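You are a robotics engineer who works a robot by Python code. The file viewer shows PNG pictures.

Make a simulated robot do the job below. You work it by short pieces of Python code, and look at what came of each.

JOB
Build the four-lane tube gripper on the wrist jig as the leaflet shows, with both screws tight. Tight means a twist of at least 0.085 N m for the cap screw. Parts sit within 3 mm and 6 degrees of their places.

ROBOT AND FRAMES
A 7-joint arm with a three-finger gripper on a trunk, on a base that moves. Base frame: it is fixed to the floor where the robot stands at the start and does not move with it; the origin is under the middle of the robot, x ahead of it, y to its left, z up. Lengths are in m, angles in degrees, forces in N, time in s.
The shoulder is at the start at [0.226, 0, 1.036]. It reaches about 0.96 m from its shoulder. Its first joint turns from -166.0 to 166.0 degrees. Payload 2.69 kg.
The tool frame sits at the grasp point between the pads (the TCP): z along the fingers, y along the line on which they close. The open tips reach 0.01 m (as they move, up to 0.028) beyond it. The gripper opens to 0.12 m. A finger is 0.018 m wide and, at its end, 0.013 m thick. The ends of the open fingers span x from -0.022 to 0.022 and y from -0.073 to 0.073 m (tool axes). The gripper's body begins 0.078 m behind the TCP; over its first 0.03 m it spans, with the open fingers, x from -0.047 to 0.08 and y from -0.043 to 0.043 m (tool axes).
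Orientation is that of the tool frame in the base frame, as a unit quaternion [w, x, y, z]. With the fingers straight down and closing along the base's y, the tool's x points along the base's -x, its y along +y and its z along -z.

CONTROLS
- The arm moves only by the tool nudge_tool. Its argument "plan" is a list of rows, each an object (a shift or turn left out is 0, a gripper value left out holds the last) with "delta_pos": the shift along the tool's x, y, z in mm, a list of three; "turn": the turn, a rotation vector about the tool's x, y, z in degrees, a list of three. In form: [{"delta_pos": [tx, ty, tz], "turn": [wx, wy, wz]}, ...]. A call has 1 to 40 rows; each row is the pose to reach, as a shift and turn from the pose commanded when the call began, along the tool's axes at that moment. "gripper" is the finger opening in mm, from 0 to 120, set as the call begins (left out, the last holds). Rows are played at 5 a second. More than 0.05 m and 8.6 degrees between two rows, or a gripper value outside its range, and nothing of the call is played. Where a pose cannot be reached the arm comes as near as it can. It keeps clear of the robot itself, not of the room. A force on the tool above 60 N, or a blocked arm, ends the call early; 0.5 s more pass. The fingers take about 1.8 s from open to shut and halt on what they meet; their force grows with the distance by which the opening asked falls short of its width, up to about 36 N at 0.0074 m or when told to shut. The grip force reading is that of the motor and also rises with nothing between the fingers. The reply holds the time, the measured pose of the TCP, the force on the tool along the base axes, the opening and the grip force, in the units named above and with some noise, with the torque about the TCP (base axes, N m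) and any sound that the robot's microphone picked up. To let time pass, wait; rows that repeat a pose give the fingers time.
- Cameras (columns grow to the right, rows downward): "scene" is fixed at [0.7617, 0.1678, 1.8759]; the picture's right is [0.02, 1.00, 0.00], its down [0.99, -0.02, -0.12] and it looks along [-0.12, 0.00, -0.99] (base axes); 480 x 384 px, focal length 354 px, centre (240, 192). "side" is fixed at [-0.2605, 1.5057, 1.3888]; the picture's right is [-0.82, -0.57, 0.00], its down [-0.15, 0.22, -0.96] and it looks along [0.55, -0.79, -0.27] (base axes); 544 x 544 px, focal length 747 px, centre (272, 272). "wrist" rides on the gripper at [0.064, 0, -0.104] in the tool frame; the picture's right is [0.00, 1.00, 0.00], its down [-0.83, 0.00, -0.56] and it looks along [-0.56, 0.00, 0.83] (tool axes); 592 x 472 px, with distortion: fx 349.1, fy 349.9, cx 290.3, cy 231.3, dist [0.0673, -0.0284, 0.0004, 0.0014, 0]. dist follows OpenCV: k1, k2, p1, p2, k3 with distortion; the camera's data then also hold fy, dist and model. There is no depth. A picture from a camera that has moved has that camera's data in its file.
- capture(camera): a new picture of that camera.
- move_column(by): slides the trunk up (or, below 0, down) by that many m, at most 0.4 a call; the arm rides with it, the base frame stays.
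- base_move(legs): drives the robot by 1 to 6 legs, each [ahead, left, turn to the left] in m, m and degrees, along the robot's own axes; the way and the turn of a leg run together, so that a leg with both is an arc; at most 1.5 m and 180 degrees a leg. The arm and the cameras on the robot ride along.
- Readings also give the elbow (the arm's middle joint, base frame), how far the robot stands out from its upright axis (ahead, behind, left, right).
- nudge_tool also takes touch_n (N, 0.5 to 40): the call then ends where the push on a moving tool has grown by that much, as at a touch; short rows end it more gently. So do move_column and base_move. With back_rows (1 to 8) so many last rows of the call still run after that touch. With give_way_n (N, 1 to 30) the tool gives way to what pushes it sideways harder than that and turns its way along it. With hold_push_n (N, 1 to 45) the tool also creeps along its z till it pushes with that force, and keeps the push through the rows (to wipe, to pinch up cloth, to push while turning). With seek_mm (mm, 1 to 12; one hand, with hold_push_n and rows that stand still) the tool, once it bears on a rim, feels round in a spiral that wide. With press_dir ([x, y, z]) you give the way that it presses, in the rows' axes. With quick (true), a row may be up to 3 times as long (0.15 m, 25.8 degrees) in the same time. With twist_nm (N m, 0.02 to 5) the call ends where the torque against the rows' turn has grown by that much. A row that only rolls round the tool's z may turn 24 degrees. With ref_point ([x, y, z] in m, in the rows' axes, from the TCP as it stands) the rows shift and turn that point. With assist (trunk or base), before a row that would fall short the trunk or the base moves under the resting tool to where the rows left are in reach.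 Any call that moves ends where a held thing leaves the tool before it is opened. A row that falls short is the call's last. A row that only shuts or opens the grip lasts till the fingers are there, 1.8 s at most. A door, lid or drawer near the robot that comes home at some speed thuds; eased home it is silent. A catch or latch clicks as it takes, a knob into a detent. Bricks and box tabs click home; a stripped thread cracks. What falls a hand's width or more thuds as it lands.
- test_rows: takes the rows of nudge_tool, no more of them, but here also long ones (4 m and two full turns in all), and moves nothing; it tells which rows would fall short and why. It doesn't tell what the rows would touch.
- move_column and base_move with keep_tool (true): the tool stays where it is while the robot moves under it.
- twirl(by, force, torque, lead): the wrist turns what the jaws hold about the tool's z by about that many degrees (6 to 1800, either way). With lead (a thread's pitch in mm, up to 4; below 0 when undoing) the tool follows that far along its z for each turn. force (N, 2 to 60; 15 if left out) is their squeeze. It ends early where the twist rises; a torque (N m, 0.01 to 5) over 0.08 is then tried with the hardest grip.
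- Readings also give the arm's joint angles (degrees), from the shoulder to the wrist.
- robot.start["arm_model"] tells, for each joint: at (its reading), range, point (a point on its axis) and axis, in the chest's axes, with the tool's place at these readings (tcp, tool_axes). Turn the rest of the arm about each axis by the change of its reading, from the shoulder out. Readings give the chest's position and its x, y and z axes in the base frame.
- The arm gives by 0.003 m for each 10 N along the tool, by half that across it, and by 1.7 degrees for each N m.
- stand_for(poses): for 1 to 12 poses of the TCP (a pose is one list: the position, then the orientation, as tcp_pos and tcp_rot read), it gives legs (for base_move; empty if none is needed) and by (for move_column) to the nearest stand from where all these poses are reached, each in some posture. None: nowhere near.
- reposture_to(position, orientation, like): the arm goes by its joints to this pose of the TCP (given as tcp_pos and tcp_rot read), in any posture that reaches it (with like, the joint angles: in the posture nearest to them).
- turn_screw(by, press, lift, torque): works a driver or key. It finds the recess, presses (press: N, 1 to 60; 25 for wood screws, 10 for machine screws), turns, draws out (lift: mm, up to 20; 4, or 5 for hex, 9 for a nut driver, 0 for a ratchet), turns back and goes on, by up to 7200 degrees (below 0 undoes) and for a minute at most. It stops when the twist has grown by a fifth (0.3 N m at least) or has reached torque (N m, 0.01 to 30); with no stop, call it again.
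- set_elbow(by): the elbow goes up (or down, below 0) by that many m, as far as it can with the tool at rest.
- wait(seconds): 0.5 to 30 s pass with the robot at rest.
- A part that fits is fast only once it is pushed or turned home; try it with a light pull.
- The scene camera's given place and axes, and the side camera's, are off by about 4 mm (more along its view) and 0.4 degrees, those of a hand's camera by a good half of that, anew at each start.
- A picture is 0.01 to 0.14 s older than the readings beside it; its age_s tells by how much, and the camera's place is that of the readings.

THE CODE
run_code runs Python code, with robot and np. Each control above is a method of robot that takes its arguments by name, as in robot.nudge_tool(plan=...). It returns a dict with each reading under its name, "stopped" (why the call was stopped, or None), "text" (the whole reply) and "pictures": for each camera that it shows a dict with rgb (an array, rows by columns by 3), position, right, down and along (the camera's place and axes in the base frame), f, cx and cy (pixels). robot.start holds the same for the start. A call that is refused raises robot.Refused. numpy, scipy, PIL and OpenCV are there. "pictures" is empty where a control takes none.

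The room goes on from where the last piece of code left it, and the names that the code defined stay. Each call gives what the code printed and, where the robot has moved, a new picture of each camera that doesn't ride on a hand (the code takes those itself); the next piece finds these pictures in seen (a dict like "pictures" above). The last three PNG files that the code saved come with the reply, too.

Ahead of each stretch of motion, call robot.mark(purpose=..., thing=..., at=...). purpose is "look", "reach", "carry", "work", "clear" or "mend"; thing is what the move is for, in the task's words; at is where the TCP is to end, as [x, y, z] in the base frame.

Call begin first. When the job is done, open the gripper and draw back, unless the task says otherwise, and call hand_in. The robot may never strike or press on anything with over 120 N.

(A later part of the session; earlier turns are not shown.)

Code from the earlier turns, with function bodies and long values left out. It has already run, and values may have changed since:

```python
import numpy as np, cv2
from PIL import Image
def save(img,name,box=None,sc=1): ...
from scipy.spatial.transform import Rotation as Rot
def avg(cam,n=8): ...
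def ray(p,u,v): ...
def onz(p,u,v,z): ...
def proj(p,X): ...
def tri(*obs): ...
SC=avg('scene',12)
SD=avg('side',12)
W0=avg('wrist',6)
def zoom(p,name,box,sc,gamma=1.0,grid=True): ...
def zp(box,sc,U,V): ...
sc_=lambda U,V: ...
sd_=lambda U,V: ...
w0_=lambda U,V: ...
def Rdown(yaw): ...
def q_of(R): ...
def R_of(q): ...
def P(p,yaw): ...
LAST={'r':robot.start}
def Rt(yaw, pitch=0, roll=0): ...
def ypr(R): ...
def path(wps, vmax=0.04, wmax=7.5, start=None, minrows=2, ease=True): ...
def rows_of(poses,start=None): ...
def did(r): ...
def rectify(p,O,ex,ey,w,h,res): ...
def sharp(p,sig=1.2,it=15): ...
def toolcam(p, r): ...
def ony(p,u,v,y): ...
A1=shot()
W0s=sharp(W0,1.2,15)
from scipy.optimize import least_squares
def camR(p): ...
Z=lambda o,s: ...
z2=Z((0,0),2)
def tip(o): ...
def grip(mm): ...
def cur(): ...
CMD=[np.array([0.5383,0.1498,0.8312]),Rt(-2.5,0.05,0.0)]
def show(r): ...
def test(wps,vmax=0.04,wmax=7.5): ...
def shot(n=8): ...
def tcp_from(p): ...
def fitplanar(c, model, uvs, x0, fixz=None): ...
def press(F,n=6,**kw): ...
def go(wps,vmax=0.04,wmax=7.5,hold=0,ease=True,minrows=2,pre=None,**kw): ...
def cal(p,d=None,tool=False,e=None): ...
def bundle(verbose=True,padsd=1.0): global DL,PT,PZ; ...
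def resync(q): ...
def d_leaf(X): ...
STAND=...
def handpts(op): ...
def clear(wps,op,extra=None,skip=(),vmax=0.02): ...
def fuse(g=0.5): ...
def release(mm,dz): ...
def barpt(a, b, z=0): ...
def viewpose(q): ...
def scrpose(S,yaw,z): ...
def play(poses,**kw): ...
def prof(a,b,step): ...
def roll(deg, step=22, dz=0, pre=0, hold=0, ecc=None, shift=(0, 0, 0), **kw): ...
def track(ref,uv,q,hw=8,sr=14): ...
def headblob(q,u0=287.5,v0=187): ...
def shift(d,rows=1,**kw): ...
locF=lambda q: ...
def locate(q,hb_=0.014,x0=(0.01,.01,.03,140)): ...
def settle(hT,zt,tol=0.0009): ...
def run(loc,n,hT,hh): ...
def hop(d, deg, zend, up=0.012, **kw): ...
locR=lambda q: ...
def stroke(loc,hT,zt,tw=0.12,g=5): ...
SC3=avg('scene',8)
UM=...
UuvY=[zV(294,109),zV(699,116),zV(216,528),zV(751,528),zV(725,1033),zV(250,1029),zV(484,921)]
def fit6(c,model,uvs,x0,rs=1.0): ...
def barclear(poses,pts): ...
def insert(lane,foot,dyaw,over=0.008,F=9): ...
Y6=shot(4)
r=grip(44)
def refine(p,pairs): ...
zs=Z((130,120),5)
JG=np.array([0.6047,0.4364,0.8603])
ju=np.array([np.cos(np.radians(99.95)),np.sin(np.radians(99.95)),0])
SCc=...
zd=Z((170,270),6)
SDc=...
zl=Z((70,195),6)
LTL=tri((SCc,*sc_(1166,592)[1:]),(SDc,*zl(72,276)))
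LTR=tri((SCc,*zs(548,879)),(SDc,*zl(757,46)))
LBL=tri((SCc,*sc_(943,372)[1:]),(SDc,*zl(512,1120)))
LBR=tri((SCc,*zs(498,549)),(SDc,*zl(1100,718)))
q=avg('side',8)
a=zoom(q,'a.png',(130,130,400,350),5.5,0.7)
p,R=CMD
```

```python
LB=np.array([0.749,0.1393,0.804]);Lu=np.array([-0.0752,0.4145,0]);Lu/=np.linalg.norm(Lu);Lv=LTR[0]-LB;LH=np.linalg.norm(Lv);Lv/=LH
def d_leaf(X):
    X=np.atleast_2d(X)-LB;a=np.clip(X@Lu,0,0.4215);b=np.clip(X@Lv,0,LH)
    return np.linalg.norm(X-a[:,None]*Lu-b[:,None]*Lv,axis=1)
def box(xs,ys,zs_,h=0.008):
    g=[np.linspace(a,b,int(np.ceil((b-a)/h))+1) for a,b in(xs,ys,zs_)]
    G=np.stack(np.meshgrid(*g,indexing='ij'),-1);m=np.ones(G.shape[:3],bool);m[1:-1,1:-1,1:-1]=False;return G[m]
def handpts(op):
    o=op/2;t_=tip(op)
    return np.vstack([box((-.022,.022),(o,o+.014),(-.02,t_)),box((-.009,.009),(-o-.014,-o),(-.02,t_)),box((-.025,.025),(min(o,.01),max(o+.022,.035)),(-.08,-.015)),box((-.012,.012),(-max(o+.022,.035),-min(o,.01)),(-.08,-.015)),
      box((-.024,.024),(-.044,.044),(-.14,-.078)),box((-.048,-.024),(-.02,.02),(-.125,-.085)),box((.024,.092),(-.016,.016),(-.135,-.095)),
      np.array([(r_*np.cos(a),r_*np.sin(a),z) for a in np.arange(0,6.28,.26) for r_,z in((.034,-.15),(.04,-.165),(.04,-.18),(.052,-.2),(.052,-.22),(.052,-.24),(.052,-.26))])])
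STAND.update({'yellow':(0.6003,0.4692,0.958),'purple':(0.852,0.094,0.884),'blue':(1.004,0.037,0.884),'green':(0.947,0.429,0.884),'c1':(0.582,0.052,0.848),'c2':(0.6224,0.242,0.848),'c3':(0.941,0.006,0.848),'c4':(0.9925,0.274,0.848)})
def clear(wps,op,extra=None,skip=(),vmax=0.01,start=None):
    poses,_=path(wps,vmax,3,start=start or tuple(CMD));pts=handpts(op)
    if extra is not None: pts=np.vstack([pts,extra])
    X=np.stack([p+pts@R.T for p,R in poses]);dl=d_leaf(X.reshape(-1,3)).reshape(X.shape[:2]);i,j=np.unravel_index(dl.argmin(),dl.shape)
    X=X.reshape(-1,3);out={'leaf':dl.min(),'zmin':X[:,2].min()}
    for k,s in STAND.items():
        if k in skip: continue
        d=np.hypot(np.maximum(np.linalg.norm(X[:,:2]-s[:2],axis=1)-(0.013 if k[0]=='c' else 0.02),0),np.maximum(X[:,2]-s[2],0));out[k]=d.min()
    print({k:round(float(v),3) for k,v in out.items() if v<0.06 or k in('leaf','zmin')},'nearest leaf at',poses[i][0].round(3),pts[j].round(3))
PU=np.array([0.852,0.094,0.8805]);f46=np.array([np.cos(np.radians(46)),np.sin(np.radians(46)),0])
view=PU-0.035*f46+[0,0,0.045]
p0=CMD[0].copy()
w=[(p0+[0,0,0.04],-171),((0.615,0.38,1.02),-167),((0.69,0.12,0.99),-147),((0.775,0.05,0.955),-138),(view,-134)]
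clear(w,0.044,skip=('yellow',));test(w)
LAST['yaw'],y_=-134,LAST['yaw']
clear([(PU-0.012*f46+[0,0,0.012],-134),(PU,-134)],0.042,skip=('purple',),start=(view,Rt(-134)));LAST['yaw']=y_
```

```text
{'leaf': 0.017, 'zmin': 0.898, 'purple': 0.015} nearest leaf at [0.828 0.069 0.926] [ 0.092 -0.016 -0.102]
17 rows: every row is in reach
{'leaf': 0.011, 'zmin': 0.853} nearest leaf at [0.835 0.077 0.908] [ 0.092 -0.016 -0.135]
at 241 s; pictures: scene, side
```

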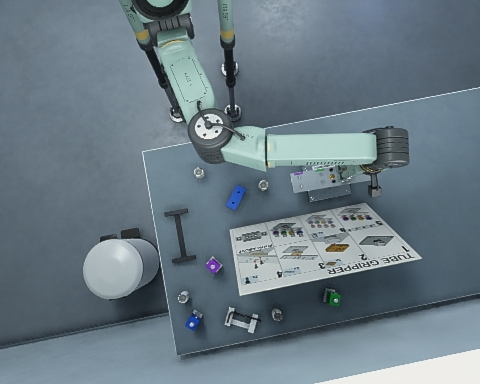

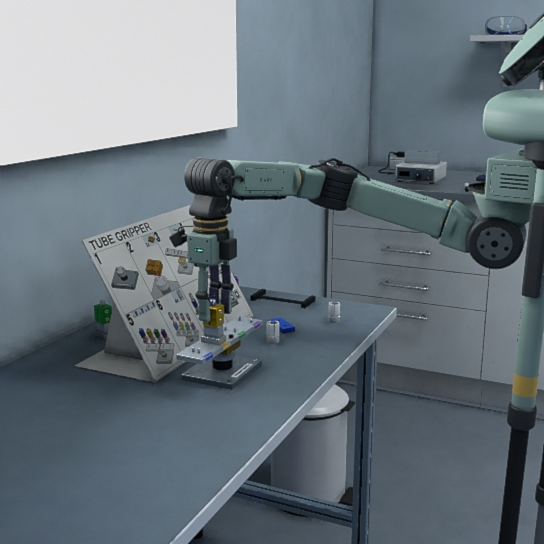

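```python
view=PU-0.012*f46+[0,-0.004,0.047]
w=[(p0+[0,0,0.04],-168),((0.61,0.38,1.025),-125),((0.68,0.14,1.0),-30),((0.79,0.07,0.965),28),(view,46)]
clear(w,0.044,skip=('yellow',));test(w+[(PU,46)],wmax=8)
LAST['yaw'],y_=46,LAST['yaw']
clear([(PU+[0,0,0.02],46),(PU,46)],0.042,skip=('purple',),start=(view,Rt(46)))
clear([(PU+[-0.005,-0.005,0.04],46),(PU+[-0.06,-0.01,0.1],40)],0.028,skip=('purple',),start=(PU,Rt(46)));LAST['yaw']=y_
print('wall foot',onz(SCc,0,347,0),onz(SCc,165,313,0),'wall foot W0',onz(cal(W0),*z2(250,478),0),onz(cal(W0),*z2(620,422),0))
print('table far edge',onz(SCc,177,355,0.8005),onz(SCc,480,296,0.8005),'near edge',onz(SCc,142,151.5,0.8005),onz(SCc,480,87,0.8005))
zoom(SC,'a.png',(0,250,480,384),3,0.8)
```

```text
{'leaf': 0.024, 'zmin': 0.9, 'purple': 0.016} nearest leaf at [0.844 0.081 0.928] [-0.025  0.044 -0.015]
32 rows: would fall short: row 25, 26, 27, 28 (row 25: joint 2, 7 at its end (1 is at the shoulder); short by 0.001 m and 43.0 degrees; another posture of the arm reaches the last pose; with assist the robot looks for a place from which the rows are in reach)
{'leaf': 0.014, 'zmin': 0.853} nearest leaf at [0.852 0.094 0.88 ] [-0.024  0.044 -0.078]
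{'leaf': 0.015, 'zmin': 0.856} nearest leaf at [0.852 0.093 0.884] [-0.024  0.044 -0.078]
wall foot [ 1.3188 -1.0506 -0.    ] [ 1.1649 -0.2162  0.    ] wall foot W0 [ 1.3004 -0.8176  0.    ] [ 1.1568 -0.0475  0.    ]
table far edge [ 1.111  -0.0158  0.8005] [0.9582 0.8805 0.8005] near edge [ 0.507  -0.1273  0.8005] [0.3136 0.9403 0.8005]
at 241 s; pictures: scene, side, a.png
```

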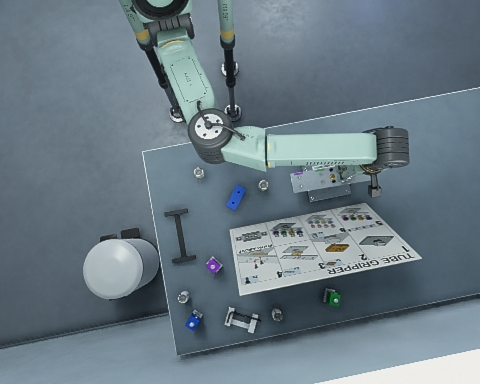

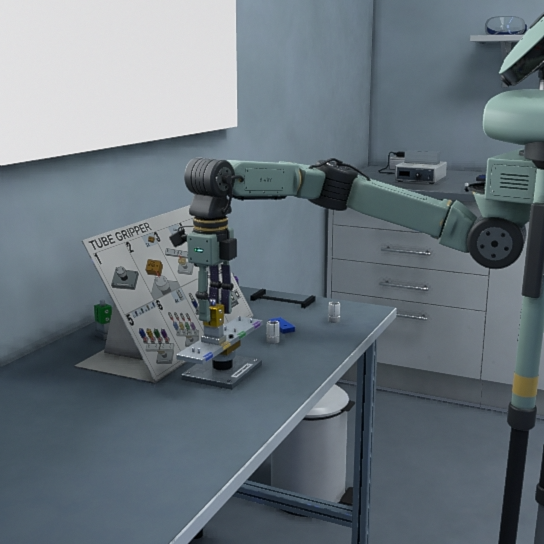

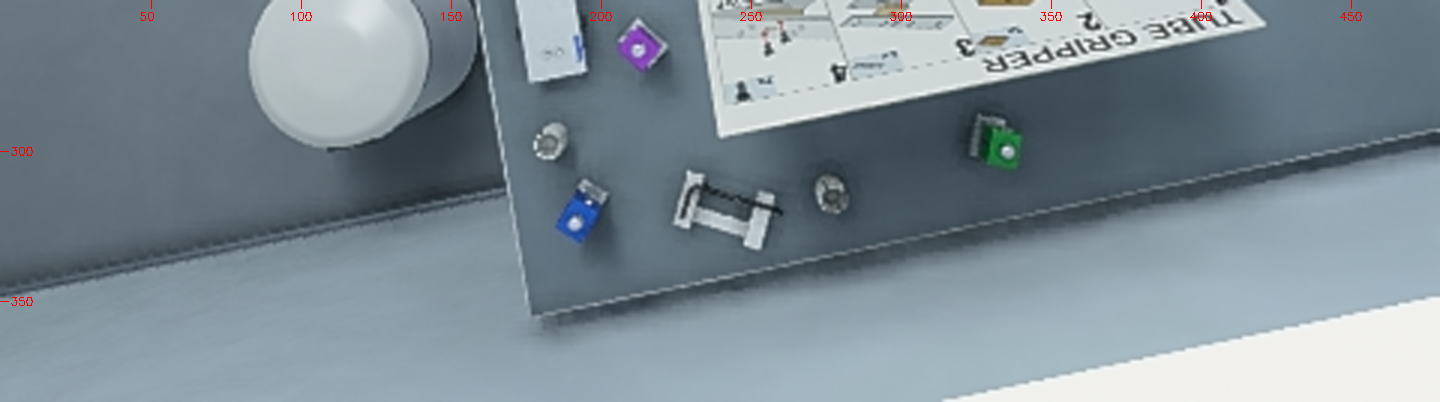

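```python
def rows_of(poses,start=None):
    p0,R0=start if start else cur();out=[];prev=np.zeros(3)
    for p,R in poses:
        v=Rot.from_matrix(R0.T@R).as_rotvec(degrees=True);a=np.linalg.norm(v)
        if a>1e-6:
            v=min([v,v/a*(a-360)],key=lambda c:np.linalg.norm(c-prev))
        prev=v;out.append({'delta_pos':[float(b) for b in 1000*R0.T@(p-p0)],'turn':[float(b) for b in v]})
    return out
test(w+[(PU,46)],wmax=8)
```

```text
32 rows: would fall short: row 29, 30, 31, 32 (row 29: joint 7 at its end (1 is at the shoulder); short by 0.013 m and 4.0 degrees; another posture of the arm reaches the last pose; with assist the robot looks for a place from which the rows are in reach)
at 241 s; pictures: scene, side
```

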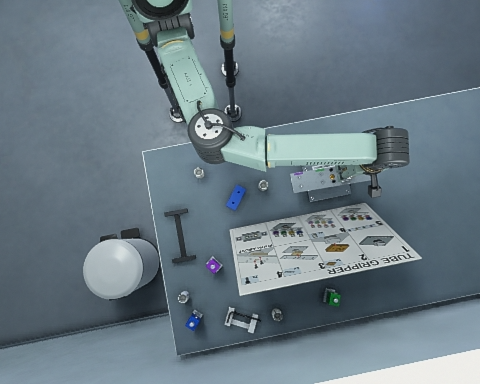

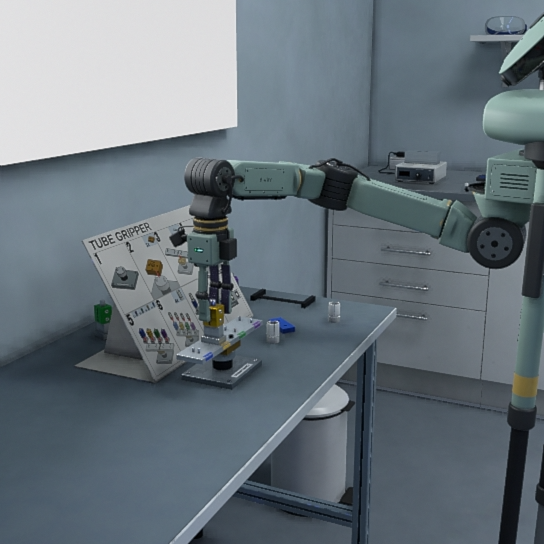

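```python
zoom(SC3,'a.png',(315,278,350,313),20,0.6);zoom(SC3,'b.png',(178,303,213,338),20,0.6)
print('leg',tri((SCc,227.5,34),(SDc,525,388)),'leg top',tri((SDc,520,416),(SCc,228,45)))
poses=[P(PU,46),P((1.004,0.037,0.8805),-27),P((0.947,0.429,0.8805),0),P((0.9925,0.274,0.85),0),P((0.941,0.006,0.85),0),P((0.6224,0.242,0.85),0),P((0.619,0.344,0.97),9),P((0.591,0.532,1.02),9),P((0.95,0.42,1.17),0)]
print(robot.stand_for(poses=poses)['text'])
print(robot.stand_for(poses=poses+[P((0.582,0.052,0.85),0)])['text'])
```

```text
leg (array([0.1067, 0.1382, 0.7819]), [6.6, 6.6]) leg top (array([0.1111, 0.1378, 0.7213]), [6.7, 6.7])
legs: None
by: None
legs: None
by: None
at 241 s; pictures: scene, side, a.png, b.png
```

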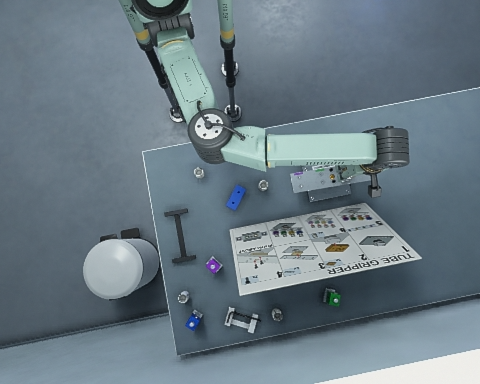

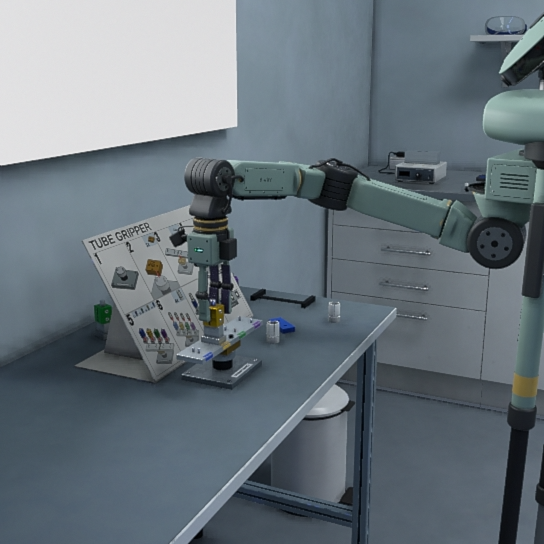

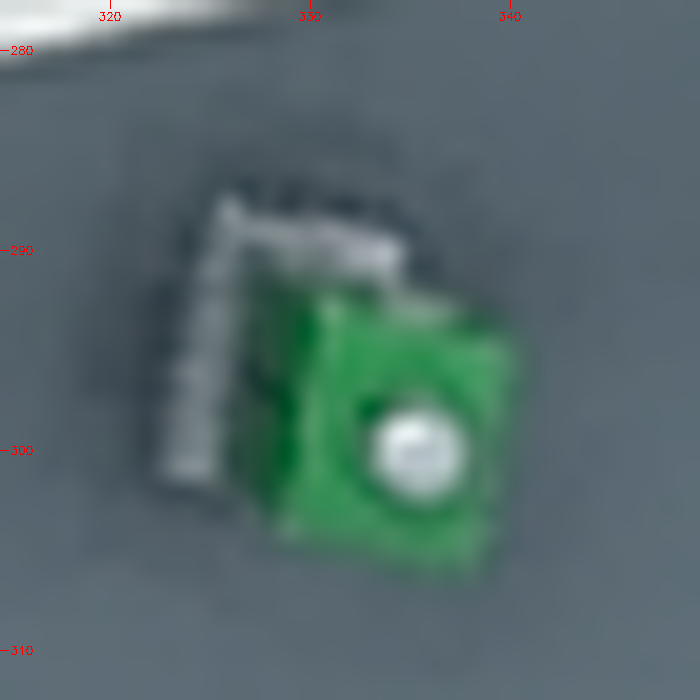

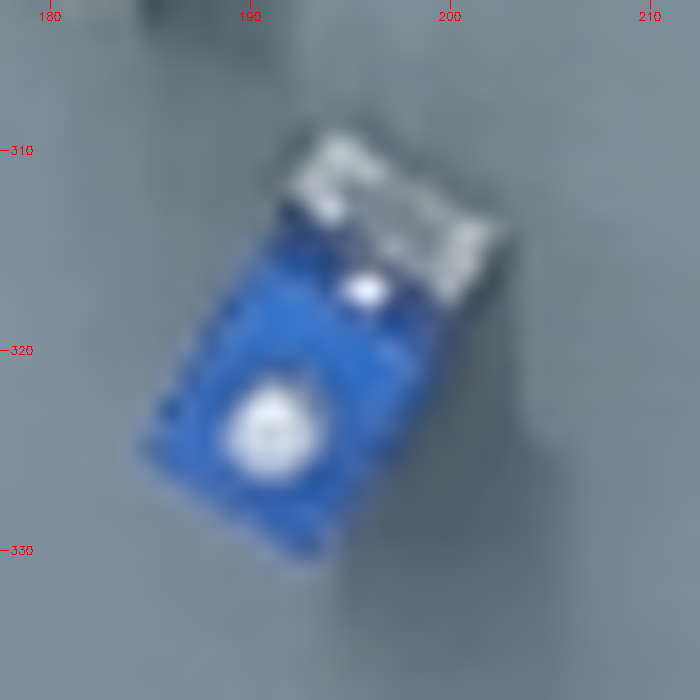

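```python
import inspect
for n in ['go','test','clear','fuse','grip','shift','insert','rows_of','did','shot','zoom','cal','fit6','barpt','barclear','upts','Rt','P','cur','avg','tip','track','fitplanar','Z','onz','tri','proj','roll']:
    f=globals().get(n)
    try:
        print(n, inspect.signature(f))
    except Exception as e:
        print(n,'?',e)
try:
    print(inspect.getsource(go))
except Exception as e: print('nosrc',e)
print(STAND if 'STAND' in globals() else None)
print(UM, UuvY)
print(CMD, LAST.keys(), cur())
from PIL import Image
a=robot.capture(camera='scene'); print(a.keys())
```

```text
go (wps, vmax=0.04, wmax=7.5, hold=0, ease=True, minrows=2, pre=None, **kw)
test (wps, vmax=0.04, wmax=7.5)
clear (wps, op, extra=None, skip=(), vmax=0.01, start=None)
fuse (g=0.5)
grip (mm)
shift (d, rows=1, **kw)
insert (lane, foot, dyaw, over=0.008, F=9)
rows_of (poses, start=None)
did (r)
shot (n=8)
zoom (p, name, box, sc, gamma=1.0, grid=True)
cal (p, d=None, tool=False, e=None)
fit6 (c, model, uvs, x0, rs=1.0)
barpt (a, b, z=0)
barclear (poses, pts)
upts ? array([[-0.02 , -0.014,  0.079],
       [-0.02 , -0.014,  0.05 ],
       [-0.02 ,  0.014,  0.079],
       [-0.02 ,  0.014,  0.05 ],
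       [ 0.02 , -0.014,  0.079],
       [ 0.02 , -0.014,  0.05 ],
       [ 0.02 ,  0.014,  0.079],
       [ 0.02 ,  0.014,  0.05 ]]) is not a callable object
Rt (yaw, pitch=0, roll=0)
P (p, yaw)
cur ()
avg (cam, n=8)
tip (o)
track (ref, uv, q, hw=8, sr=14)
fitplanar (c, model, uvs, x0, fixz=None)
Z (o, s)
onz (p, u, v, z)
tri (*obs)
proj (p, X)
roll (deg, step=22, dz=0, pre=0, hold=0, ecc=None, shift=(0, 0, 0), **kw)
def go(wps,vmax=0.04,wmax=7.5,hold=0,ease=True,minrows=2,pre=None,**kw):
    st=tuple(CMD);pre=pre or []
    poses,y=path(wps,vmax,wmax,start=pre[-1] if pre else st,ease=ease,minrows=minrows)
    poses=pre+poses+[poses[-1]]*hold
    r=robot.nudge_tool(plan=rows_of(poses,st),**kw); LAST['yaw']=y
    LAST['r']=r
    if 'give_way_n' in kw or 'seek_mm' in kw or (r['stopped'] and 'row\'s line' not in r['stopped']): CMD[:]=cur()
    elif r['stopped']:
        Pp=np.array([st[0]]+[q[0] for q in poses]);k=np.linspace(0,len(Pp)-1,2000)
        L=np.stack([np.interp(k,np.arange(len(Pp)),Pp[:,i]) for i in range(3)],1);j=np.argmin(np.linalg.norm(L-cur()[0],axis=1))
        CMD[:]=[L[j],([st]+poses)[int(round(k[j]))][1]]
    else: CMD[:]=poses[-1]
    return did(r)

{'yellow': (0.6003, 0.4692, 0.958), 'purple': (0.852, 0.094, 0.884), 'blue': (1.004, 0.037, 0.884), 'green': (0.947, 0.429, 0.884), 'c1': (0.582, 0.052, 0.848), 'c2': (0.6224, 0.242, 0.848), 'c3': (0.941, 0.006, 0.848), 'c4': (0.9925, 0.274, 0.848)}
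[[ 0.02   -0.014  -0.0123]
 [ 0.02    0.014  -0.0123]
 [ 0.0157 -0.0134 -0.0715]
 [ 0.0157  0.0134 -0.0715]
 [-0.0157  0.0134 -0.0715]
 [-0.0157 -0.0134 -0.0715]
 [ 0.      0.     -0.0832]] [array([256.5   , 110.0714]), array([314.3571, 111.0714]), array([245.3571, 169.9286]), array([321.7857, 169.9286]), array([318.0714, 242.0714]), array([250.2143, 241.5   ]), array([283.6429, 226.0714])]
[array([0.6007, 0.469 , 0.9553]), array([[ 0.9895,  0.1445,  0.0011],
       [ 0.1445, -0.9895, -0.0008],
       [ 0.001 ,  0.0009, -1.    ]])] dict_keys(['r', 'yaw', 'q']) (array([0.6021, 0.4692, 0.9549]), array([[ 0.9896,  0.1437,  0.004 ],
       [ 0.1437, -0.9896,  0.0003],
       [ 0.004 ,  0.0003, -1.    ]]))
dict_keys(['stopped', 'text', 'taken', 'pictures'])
at 241 s; pictures: none, as the robot has not moved
```

```python
s=avg('scene',8); d=avg('side',8)
zoom(s,'scene_now.png',(140,60,440,330),4,grid=False)
zoom(d,'side_now.png',(0,100,544,544),2,grid=False)
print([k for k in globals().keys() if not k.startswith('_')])
```

```text
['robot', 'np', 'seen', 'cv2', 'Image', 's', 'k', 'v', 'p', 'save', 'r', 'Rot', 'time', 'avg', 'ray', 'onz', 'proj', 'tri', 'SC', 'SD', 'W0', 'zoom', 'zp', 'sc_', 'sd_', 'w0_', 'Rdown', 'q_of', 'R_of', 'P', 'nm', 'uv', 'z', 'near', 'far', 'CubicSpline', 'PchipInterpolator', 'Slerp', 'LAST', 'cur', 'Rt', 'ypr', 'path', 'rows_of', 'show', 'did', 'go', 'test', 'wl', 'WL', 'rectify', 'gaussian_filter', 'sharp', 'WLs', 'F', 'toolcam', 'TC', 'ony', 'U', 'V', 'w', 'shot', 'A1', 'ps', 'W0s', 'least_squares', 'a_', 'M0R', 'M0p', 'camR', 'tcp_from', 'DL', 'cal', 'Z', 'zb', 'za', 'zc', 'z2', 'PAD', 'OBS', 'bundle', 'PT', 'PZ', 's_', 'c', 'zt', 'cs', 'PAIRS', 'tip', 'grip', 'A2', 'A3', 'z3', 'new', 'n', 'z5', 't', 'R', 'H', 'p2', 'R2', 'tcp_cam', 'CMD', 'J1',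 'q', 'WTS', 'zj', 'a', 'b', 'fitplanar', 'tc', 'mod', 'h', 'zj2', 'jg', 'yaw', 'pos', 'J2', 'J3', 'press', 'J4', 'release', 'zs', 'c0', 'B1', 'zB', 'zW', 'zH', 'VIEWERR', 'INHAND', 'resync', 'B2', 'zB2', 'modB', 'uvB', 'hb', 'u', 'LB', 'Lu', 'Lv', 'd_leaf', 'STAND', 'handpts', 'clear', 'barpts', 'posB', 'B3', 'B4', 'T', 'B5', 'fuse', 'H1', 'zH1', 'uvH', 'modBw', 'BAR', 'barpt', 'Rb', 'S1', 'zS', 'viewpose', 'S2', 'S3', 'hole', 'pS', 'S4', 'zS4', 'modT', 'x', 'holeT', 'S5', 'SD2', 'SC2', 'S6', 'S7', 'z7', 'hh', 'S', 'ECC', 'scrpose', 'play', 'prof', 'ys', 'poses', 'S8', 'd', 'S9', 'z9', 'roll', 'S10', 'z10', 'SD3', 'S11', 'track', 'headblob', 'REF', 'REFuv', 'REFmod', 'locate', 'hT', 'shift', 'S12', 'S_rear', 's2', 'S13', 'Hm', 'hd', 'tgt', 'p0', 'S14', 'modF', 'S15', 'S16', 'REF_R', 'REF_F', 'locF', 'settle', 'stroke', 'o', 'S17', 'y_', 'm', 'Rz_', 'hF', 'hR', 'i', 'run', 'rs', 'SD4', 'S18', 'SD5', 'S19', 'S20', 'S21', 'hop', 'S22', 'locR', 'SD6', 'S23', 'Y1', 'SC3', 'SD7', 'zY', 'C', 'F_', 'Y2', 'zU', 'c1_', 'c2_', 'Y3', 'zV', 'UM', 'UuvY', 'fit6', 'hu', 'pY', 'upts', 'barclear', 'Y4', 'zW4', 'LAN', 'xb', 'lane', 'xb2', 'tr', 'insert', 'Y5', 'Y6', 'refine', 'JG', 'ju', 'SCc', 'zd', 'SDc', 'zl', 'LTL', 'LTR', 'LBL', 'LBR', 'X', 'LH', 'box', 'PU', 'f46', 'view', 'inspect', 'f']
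at 241 s; pictures: scene_now.png, side_now.png
```

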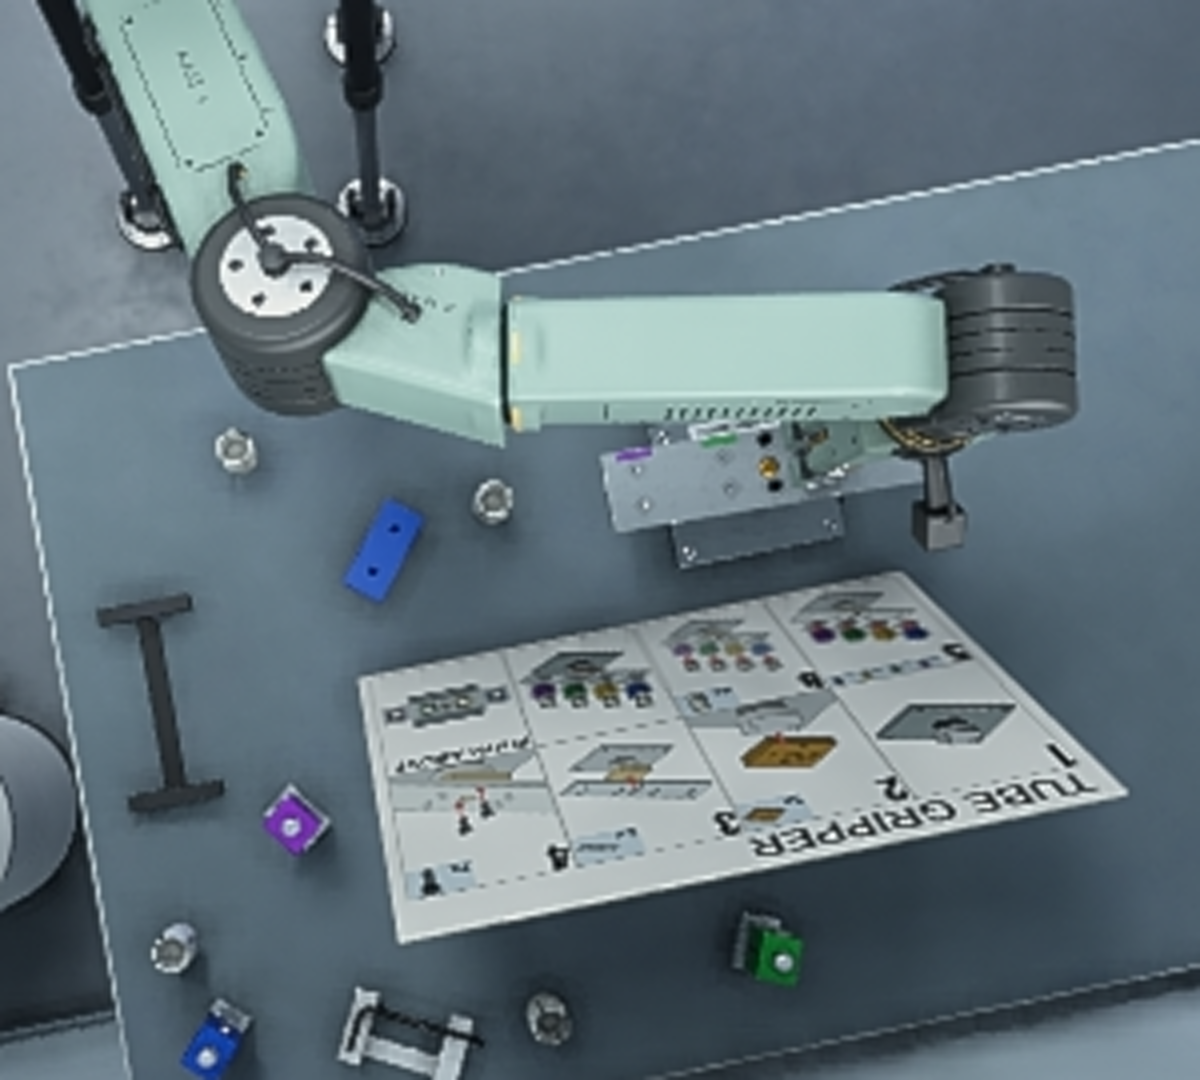

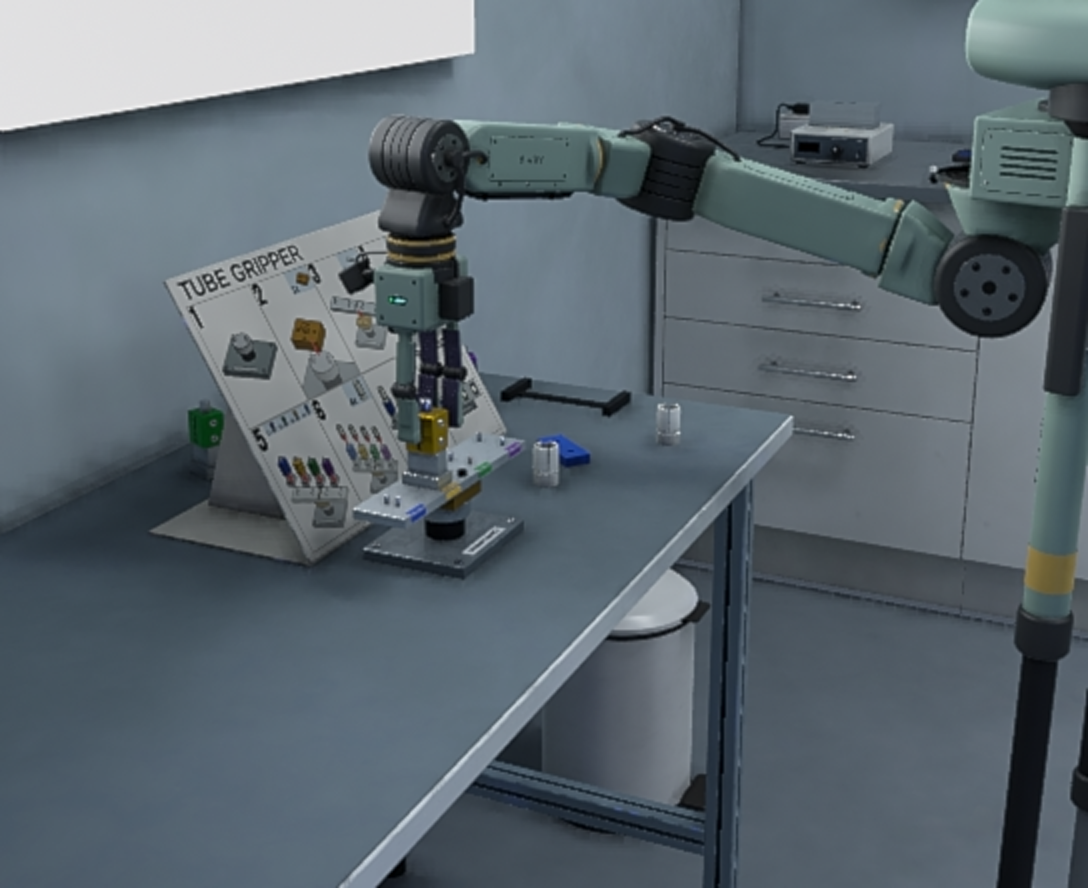

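```python
AM=robot.start['arm_model']
AT=np.array(AM['at']);APT=np.array(AM['point']);AAX=np.array(AM['axis']);AAX/=np.linalg.norm(AAX,axis=1)[:,None];RNG=np.array(AM['range'])
def fk(q,base=(0,0,0),zc=1.0379):
    R=np.eye(3);t=np.zeros(3);pts=[]
    for i in range(7):
        pts.append(R@APT[i]+t)
        Ri=Rot.from_rotvec(AAX[i]*np.radians(q[i]-AT[i])).as_matrix()
        t=R@(APT[i]-Ri@APT[i])+t;R=R@Ri
    p=R@np.array(AM['tcp'])+t;Rr=R@np.array(AM['tool_axes']).T
    B=Rot.from_euler('z',base[2],degrees=True).as_matrix();o=np.array([base[0],base[1],0])+B@np.array([0.127,0,zc])
    return B@p+o,B@Rr,np.array(pts)@B.T+o
p,R,pts=fk(LAST['r']['joint angles']);print(p,ypr(R),pts.round(3))
zoom(s,'scene_full.png',(0,0,480,384),2.5)
zoom(d,'side_low.png',(250,280,544,544),4)
for uv in [(357,400),(357,500),(372,400),(372,500)]:
    o,dd=ray(SDc,*uv)
    for inset in (0.0,0.03,0.06):
        t=(0.484+inset-0.181*o[1]-o[0])/(dd[0]+0.181*dd[1]);print(uv,inset,(o+t*dd).round(3))
```

```text
[0.6027 0.4695 0.954 ] [-171.723    -0.1865    0.0612] [[0.227 0.    1.138]
 [0.227 0.    1.038]
 [0.328 0.024 1.066]
 [0.557 0.115 1.133]
 [0.594 0.227 1.156]
 [0.602 0.47  1.189]
 [0.602 0.47  1.119]]
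(357, 400) 0.0 [0.457 0.148 0.667]
(357, 400) 0.03 [0.503 0.063 0.621]
(357, 400) 0.06 [ 0.548 -0.022  0.575]
(357, 500) 0.0 [0.462 0.122 0.399]
(357, 500) 0.03 [0.508 0.035 0.336]
(357, 500) 0.06 [ 0.553 -0.051  0.274]
(372, 400) 0.0 [0.478 0.035 0.617]
(372, 400) 0.03 [ 0.524 -0.057  0.568]
(372, 400) 0.06 [ 0.571 -0.15   0.519]
(372, 500) 0.0 [ 0.484 -0.     0.326]
(372, 500) 0.03 [ 0.531 -0.095  0.259]
(372, 500) 0.06 [ 0.578 -0.189  0.192]
at 241 s; pictures: scene_full.png, side_low.png
```

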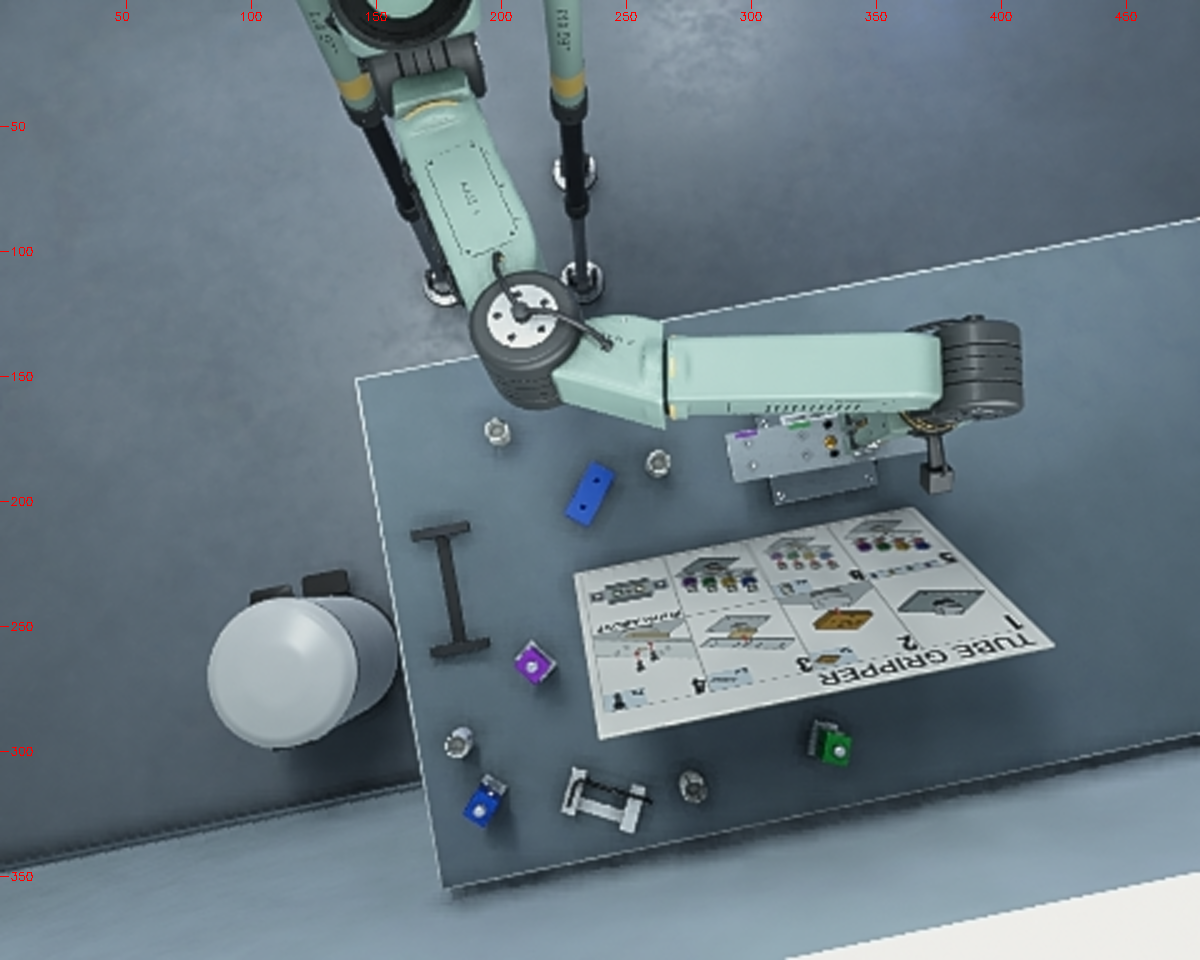

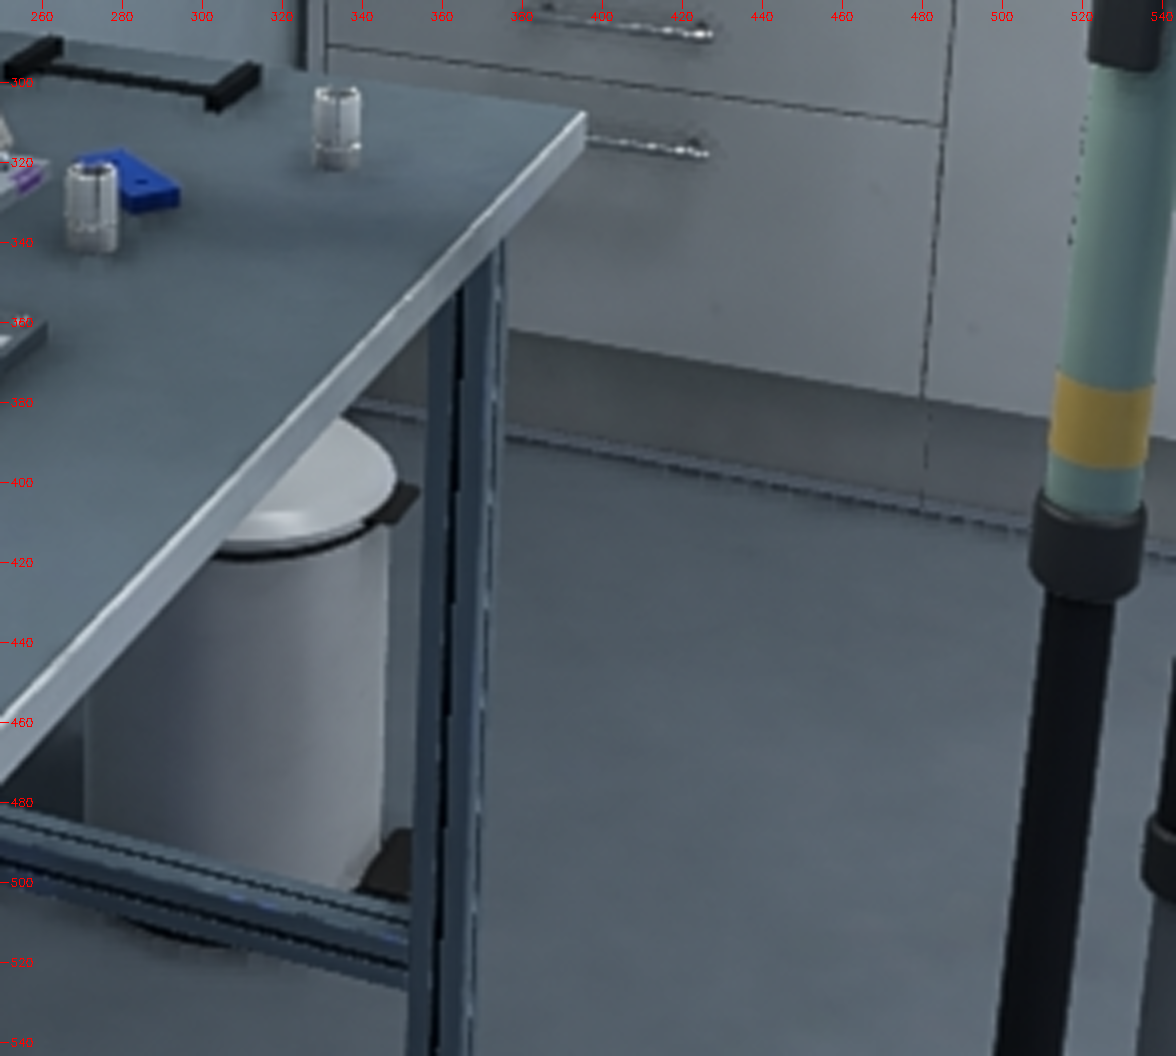

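```python
def rod(a,deg):
    t=np.radians(deg);K=np.array([[0,-a[2],a[1]],[a[2],0,-a[0]],[-a[1],a[0],0]]);return np.eye(3)+np.sin(t)*K+(1-np.cos(t))*K@K
# zero configuration
R=np.eye(3);t=np.zeros(3);P0=[];A0=[]
for i in range(7):
    P0.append(R@APT[i]+t);A0.append(R@AAX[i]);Ri=rod(AAX[i],-AT[i]);t=R@(APT[i]-Ri@APT[i])+t;R=R@Ri
P0=np.array(P0);A0=np.array(A0);T0=R@np.array(AM['tcp'])+t;RT0=R@np.array(AM['tool_axes']).T
print(P0.round(3),A0.round(2),T0.round(3),RT0.round(2),sep='\n')
```

```text
[[ 0.1    0.     0.1  ]
 [ 0.1    0.     0.   ]
 [ 0.1    0.    -0.108]
 [ 0.135  0.    -0.36 ]
 [ 0.1    0.    -0.475]
 [ 0.1    0.    -0.72 ]
 [ 0.1    0.    -0.79 ]]
[[ 0.  0. -1.]
 [ 0. -1.  0.]
 [-0.  0. -1.]
 [ 0. -1.  0.]
 [-0. -0. -1.]
 [ 0. -1.  0.]
 [-0.  0. -1.]]
[ 0.1    0.    -0.955]
[[-1.  0. -0.]
 [ 0.  1.  0.]
 [ 0.  0. -1.]]
at 241 s; pictures: none, as the robot has not moved
```

```python
ZZ=np.array([0,0,-1.]);YY=np.array([0,-1.,0])
E0=np.array([0.035,0,-0.36]);F0=np.array([-0.035,0,-0.36])
_j4=np.linspace(11.2,147,600);_d4=np.array([np.linalg.norm(E0+rod(YY,a)@F0) for a in _j4])
_j4b=np.linspace(0,147,800);_d4b=np.array([np.linalg.norm(E0+rod(YY,a)@F0) for a in _j4b]);print('max reach at J4',_j4b[_d4b.argmax()],_d4b.max(),_d4b.min())
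k_=_d4b.argmax();_j4=_j4b[k_:];_d4=_d4b[k_:]
def ik(p,Rr,base,j3,zc=1.0379):
    B=rod(np.array([0,0,1.]),base[2]);Sh=np.array([base[0],base[1],0])+B@np.array([0.227,0,zc])
    Rl=B.T@Rr;W=B.T@(p-Sh)-Rl[:,2]*0.235;dist=np.linalg.norm(W)
    if dist>_d4[0] or dist<_d4[-1]: return None
    j4=np.interp(-dist,-_d4,_j4);w=rod(ZZ,j3)@(E0+rod(YY,j4)@F0)
    # J2 about -y: z' = w_z cos + w_x sin
    rr=np.hypot(w[0],w[2])
    if abs(W[2])>rr: return None
    j2=np.degrees(np.arctan2(w[0],w[2])-np.arccos(W[2]/rr));j2=(j2+180)%360-180
    w2=rod(YY,j2)@w;j1=-np.degrees(np.arctan2(W[1],W[0])-np.arctan2(w2[1],w2[0]));j1=(j1+180)%360-180
    R3=rod(ZZ,j1)@rod(YY,j2)@rod(ZZ,j3);R4=R3@rod(YY,j4)
    M=R4.T@Rl@RT0.T
    a,b,c=Rot.from_matrix(M).as_euler('ZYZ',degrees=True) # Rz(-j5)Ry(-j6)Rz(-j7)
    sols=[np.array([-a,-b,-c]),np.array([-a+180,b,-c+180])]
    w3=(sols[1]+180)%360-180
    q=np.r_[j1,j2,j3,j4,w3]
    return q,Sh+B@R3@E0,Sh+B@W,Sh
q=LAST['r']['joint angles'];print(ik(*cur(),(0,0,0),q[2]),q)
def armclear(Sh,E,W):
    t=np.linspace(0,1,25)[:,None]
    return min(d_leaf(E+t*(W-E)).min()-0.045,d_leaf(Sh+t*(E-Sh)).min()-0.05,d_leaf(E)[0]-0.07)
def options(p,yaw,base,pitch=0,side=-1):
    out=[]
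    for j3 in side*np.arange(0,148,3.):
        r=ik(np.array(p,float),Rt(yaw,pitch),base,j3)
        if r is None: continue
        q,E,W,Sh=r;m=np.minimum(q-RNG[:,0],RNG[:,1]-q)
        out.append((m[:6].min(),m[6],armclear(Sh,E,W),E,q))
    return out
TG={'purple':((0.852,0.094,0.8805),46),'pl':((0.619,0.344,0.955),8.6),'pl_hi':((0.619,0.344,1.0),8.6),'blue':((1.004,0.037,0.8805),-30),'bl':((0.591,0.532,0.955),8.6),'green':((0.947,0.429,0.8805),168),'green_hi':((0.94,0.429,1.17),168),'gl':((0.61,0.407,0.955),8.6),
 'c1':((0.582,0.052,0.855),0),'c2':((0.6224,0.242,0.855),0),'c3':((0.941,0.006,0.855),0),'c4':((0.9925,0.274,0.855),0),'c4_hi':((0.97,0.274,1.13),0),'cpl':((0.619,0.344,1.02),0),'cbl':((0.591,0.532,1.02),0)}
def evalstand(base,side=-1,keys=None):
    res={}
    for k,(p,y) in TG.items():
        if keys and k not in keys: continue
        o=[a for a in options(p,y,base,side=side) if a[0]>2]
        res[k]=None if not o else round(max(min(a[2],0.099) for a in o),3)
    return res
for b in [(0.15,0.05,0),(0.17,0.1,0),(0.2,0.1,0),(0.2,0.05,0),(0.2,0.0,0),(0.2,0.15,0),(0.15,0.15,0),(0.15,0.2,0),(0.12,0.2,0),(0.12,0.25,0)]:
    print(b,evalstand(b))
```

```text
max reach at J4 11.038798498122652 0.7233946504770511 0.27160842962759785
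(array([-13.4483, 104.985 , -86.2   ,  73.4282, -76.8231,  97.7388,  79.998 ]), array([0.5565, 0.1147, 1.1332]), array([0.6012, 0.4691, 1.1899]), array([0.227 , 0.    , 1.0379])) [-13.5, 104.9, -86.2, 73.3, -76.9, 97.8, 79.9]
(0.15, 0.05, 0) {'purple': np.float64(0.055), 'pl': 0.099, 'pl_hi': 0.099, 'blue': 0.099, 'bl': 0.099, 'green': np.float64(0.021), 'green_hi': None, 'gl': 0.099, 'c1': None, 'c2': 0.099, 'c3': 0.099, 'c4': np.float64(0.012), 'c4_hi': 0.099, 'cpl': 0.099, 'cbl': 0.099}
(0.17, 0.1, 0) {'purple': np.float64(0.055), 'pl': 0.099, 'pl_hi': 0.099, 'blue': 0.099, 'bl': 0.099, 'green': np.float64(0.031), 'green_hi': None, 'gl': 0.099, 'c1': None, 'c2': None, 'c3': 0.099, 'c4': np.float64(0.017), 'c4_hi': 0.099, 'cpl': 0.099, 'cbl': 0.099}
(0.2, 0.1, 0) {'purple': np.float64(0.055), 'pl': 0.099, 'pl_hi': 0.099, 'blue': 0.099, 'bl': 0.099, 'green': np.float64(0.034), 'green_hi': None, 'gl': 0.099, 'c1': None, 'c2': None, 'c3': 0.099, 'c4': np.float64(0.019), 'c4_hi': 0.099, 'cpl': 0.099, 'cbl': 0.099}
(0.2, 0.05, 0) {'purple': np.float64(0.055), 'pl': 0.099, 'pl_hi': 0.099, 'blue': 0.099, 'bl': 0.099, 'green': np.float64(0.032), 'green_hi': None, 'gl': 0.099, 'c1': None, 'c2': None, 'c3': 0.099, 'c4': np.float64(0.02), 'c4_hi': 0.099, 'cpl': 0.099, 'cbl': 0.099}
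(0.2, 0.0, 0) {'purple': np.float64(0.055), 'pl': 0.099, 'pl_hi': 0.099, 'blue': 0.099, 'bl': 0.099, 'green': np.float64(0.026), 'green_hi': None, 'gl': 0.099, 'c1': None, 'c2': 0.099, 'c3': 0.099, 'c4': np.float64(0.019), 'c4_hi': 0.099, 'cpl': 0.099, 'cbl': 0.099}
(0.2, 0.15, 0) {'purple': np.float64(0.055), 'pl': 0.099, 'pl_hi': 0.099, 'blue': 0.099, 'bl': 0.099, 'green': np.float64(0.035), 'green_hi': None, 'gl': 0.099, 'c1': None, 'c2': None, 'c3': 0.099, 'c4': np.float64(0.018), 'c4_hi': 0.099, 'cpl': 0.099, 'cbl': 0.099}
(0.15, 0.15, 0) {'purple': np.float64(0.055), 'pl': 0.099, 'pl_hi': 0.099, 'blue': 0.099, 'bl': 0.099, 'green': np.float64(0.03), 'green_hi': None, 'gl': 0.099, 'c1': None, 'c2': None, 'c3': 0.099, 'c4': np.float64(0.015), 'c4_hi': 0.099, 'cpl': 0.099, 'cbl': 0.099}
(0.15, 0.2, 0) {'purple': np.float64(0.055), 'pl': 0.099, 'pl_hi': 0.099, 'blue': 0.099, 'bl': 0.099, 'green': np.float64(0.031), 'green_hi': None, 'gl': 0.099, 'c1': None, 'c2': None, 'c3': 0.099, 'c4': np.float64(0.015), 'c4_hi': 0.099, 'cpl': 0.099, 'cbl': 0.099}
(0.12, 0.2, 0) {'purple': np.float64(0.055), 'pl': 0.099, 'pl_hi': 0.099, 'blue': 0.099, 'bl': 0.099, 'green': np.float64(0.028), 'green_hi': None, 'gl': 0.099, 'c1': None, 'c2': 0.099, 'c3': 0.099, 'c4': np.float64(0.012), 'c4_hi': 0.099, 'cpl': 0.099, 'cbl': 0.099}
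(0.12, 0.25, 0) {'purple': np.float64(0.055), 'pl': 0.099, 'pl_hi': 0.099, 'blue': np.float64(0.088), 'bl': 0.099, 'green': np.float64(0.029), 'green_hi': None, 'gl': 0.099, 'c1': 0.099, 'c2': None, 'c3': 0.099, 'c4': np.float64(0.013), 'c4_hi': 0.099, 'cpl': 0.099, 'cbl': 0.099}
at 241 s; pictures: none, as the robot has not moved
```

```python
for uv in [(5,164),(120,145),(236,126.5)]:
    o,dd=ray(SDc,*uv)
    for off in (0,0.03):
        t=(1.148-off-0.181*o[1]-o[0])/(dd[0]+0.181*dd[1]);print(uv,off,(o+t*dd).round(3))
for z in (1.2,1.25,1.3): print(z,onz(SCc,320,383,z).round(3),onz(SCc,478,349.5,z).round(3))
def d_wall(X): X=np.atleast_2d(X);return (1.148-0.181*X[:,1]-X[:,0])/np.hypot(1,0.181)
p0=CMD[0].copy()
wl_=[(p0+[0,0,0.045],-171.7),((0.615,0.44,1.07),(-177,-5)),((0.645,0.385,1.135),(-185,-14))]
test(wl_);clear(wl_,0.044,skip=('yellow',))
for a in options((0.645,0.385,1.135),-185,(0,0,0),pitch=-14)[::3]: print(round(a[0],1),a[3].round(3),a[4].round(0))
```

```text
(5, 164) 0 [1.044 0.576 1.19 ]
(5, 164) 0.03 [1.009 0.6   1.195]
(120, 145) 0 [1.113 0.196 1.19 ]
(120, 145) 0.03 [1.076 0.23  1.195]
(236, 126.5) 0 [ 1.222 -0.41   1.188]
(236, 126.5) 0.03 [ 1.183 -0.36   1.193]
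1.2 [1.033 0.312 1.2  ] [0.98  0.603 1.2  ]
1.25 [1.013 0.301 1.25 ] [0.964 0.571 1.25 ]
1.3 [0.993 0.291 1.3  ] [0.947 0.539 1.3  ]
8 rows: every row is in reach
{'leaf': 0.121, 'zmin': 0.932} nearest leaf at [0.601 0.469 0.959] [0.022 0.022 0.028]
-32.1 [0.473 0.265 1.044] [-47.  85.  -0.  72. 159. 147.  34.]
-33.4 [0.496 0.241 1.046] [-41.  86.  -9.  72. 178. 148.  45.]
-32.6 [0.517 0.215 1.054] [ -35.   87.  -18.   72. -164.  148.   57.]
-29.9 [0.535 0.188 1.068] [ -29.   90.  -27.   72. -146.  145.   67.]
-25.5 [0.548 0.16  1.087] [ -23.   93.  -36.   72. -131.  140.   76.]
-19.7 [0.555 0.133 1.111] [ -18.   98.  -45.   72. -117.  135.   81.]
-13.0 [0.557 0.107 1.14 ] [ -13.  103.  -54.   72. -105.  128.   85.]
-5.7 [0.552 0.084 1.173] [ -9. 109. -63.  72. -94. 121.  86.]
1.7 [0.539 0.067 1.207] [ -6. 116. -72.  72. -84. 113.  86.]
0.6 [0.521 0.056 1.241] [ -4. 123. -81.  72. -74. 106.  85.]
-6.2 [0.499 0.052 1.27 ] [ -4. 130. -90.  72. -65. 100.  82.]
-12.4 [0.476 0.053 1.295] [ -4. 136. -99.  72. -57.  94.  79.]
-17.7 [0.454 0.058 1.314] [  -6.  142. -108.   72.  -50.   90.   76.]
-22.1 [0.433 0.065 1.328] [  -9.  146. -117.   72.  -43.   87.   73.]
-25.6 [0.415 0.073 1.338] [ -13.  150. -126.   72.  -37.   84.   69.]
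-28.3 [0.4   0.082 1.345] [ -18.  152. -135.   72.  -32.   82.   66.]
-30.3 [0.386 0.091 1.35 ] [ -23.  154. -144.   72.  -27.   80.   64.]
at 241 s; pictures: scene, side
```

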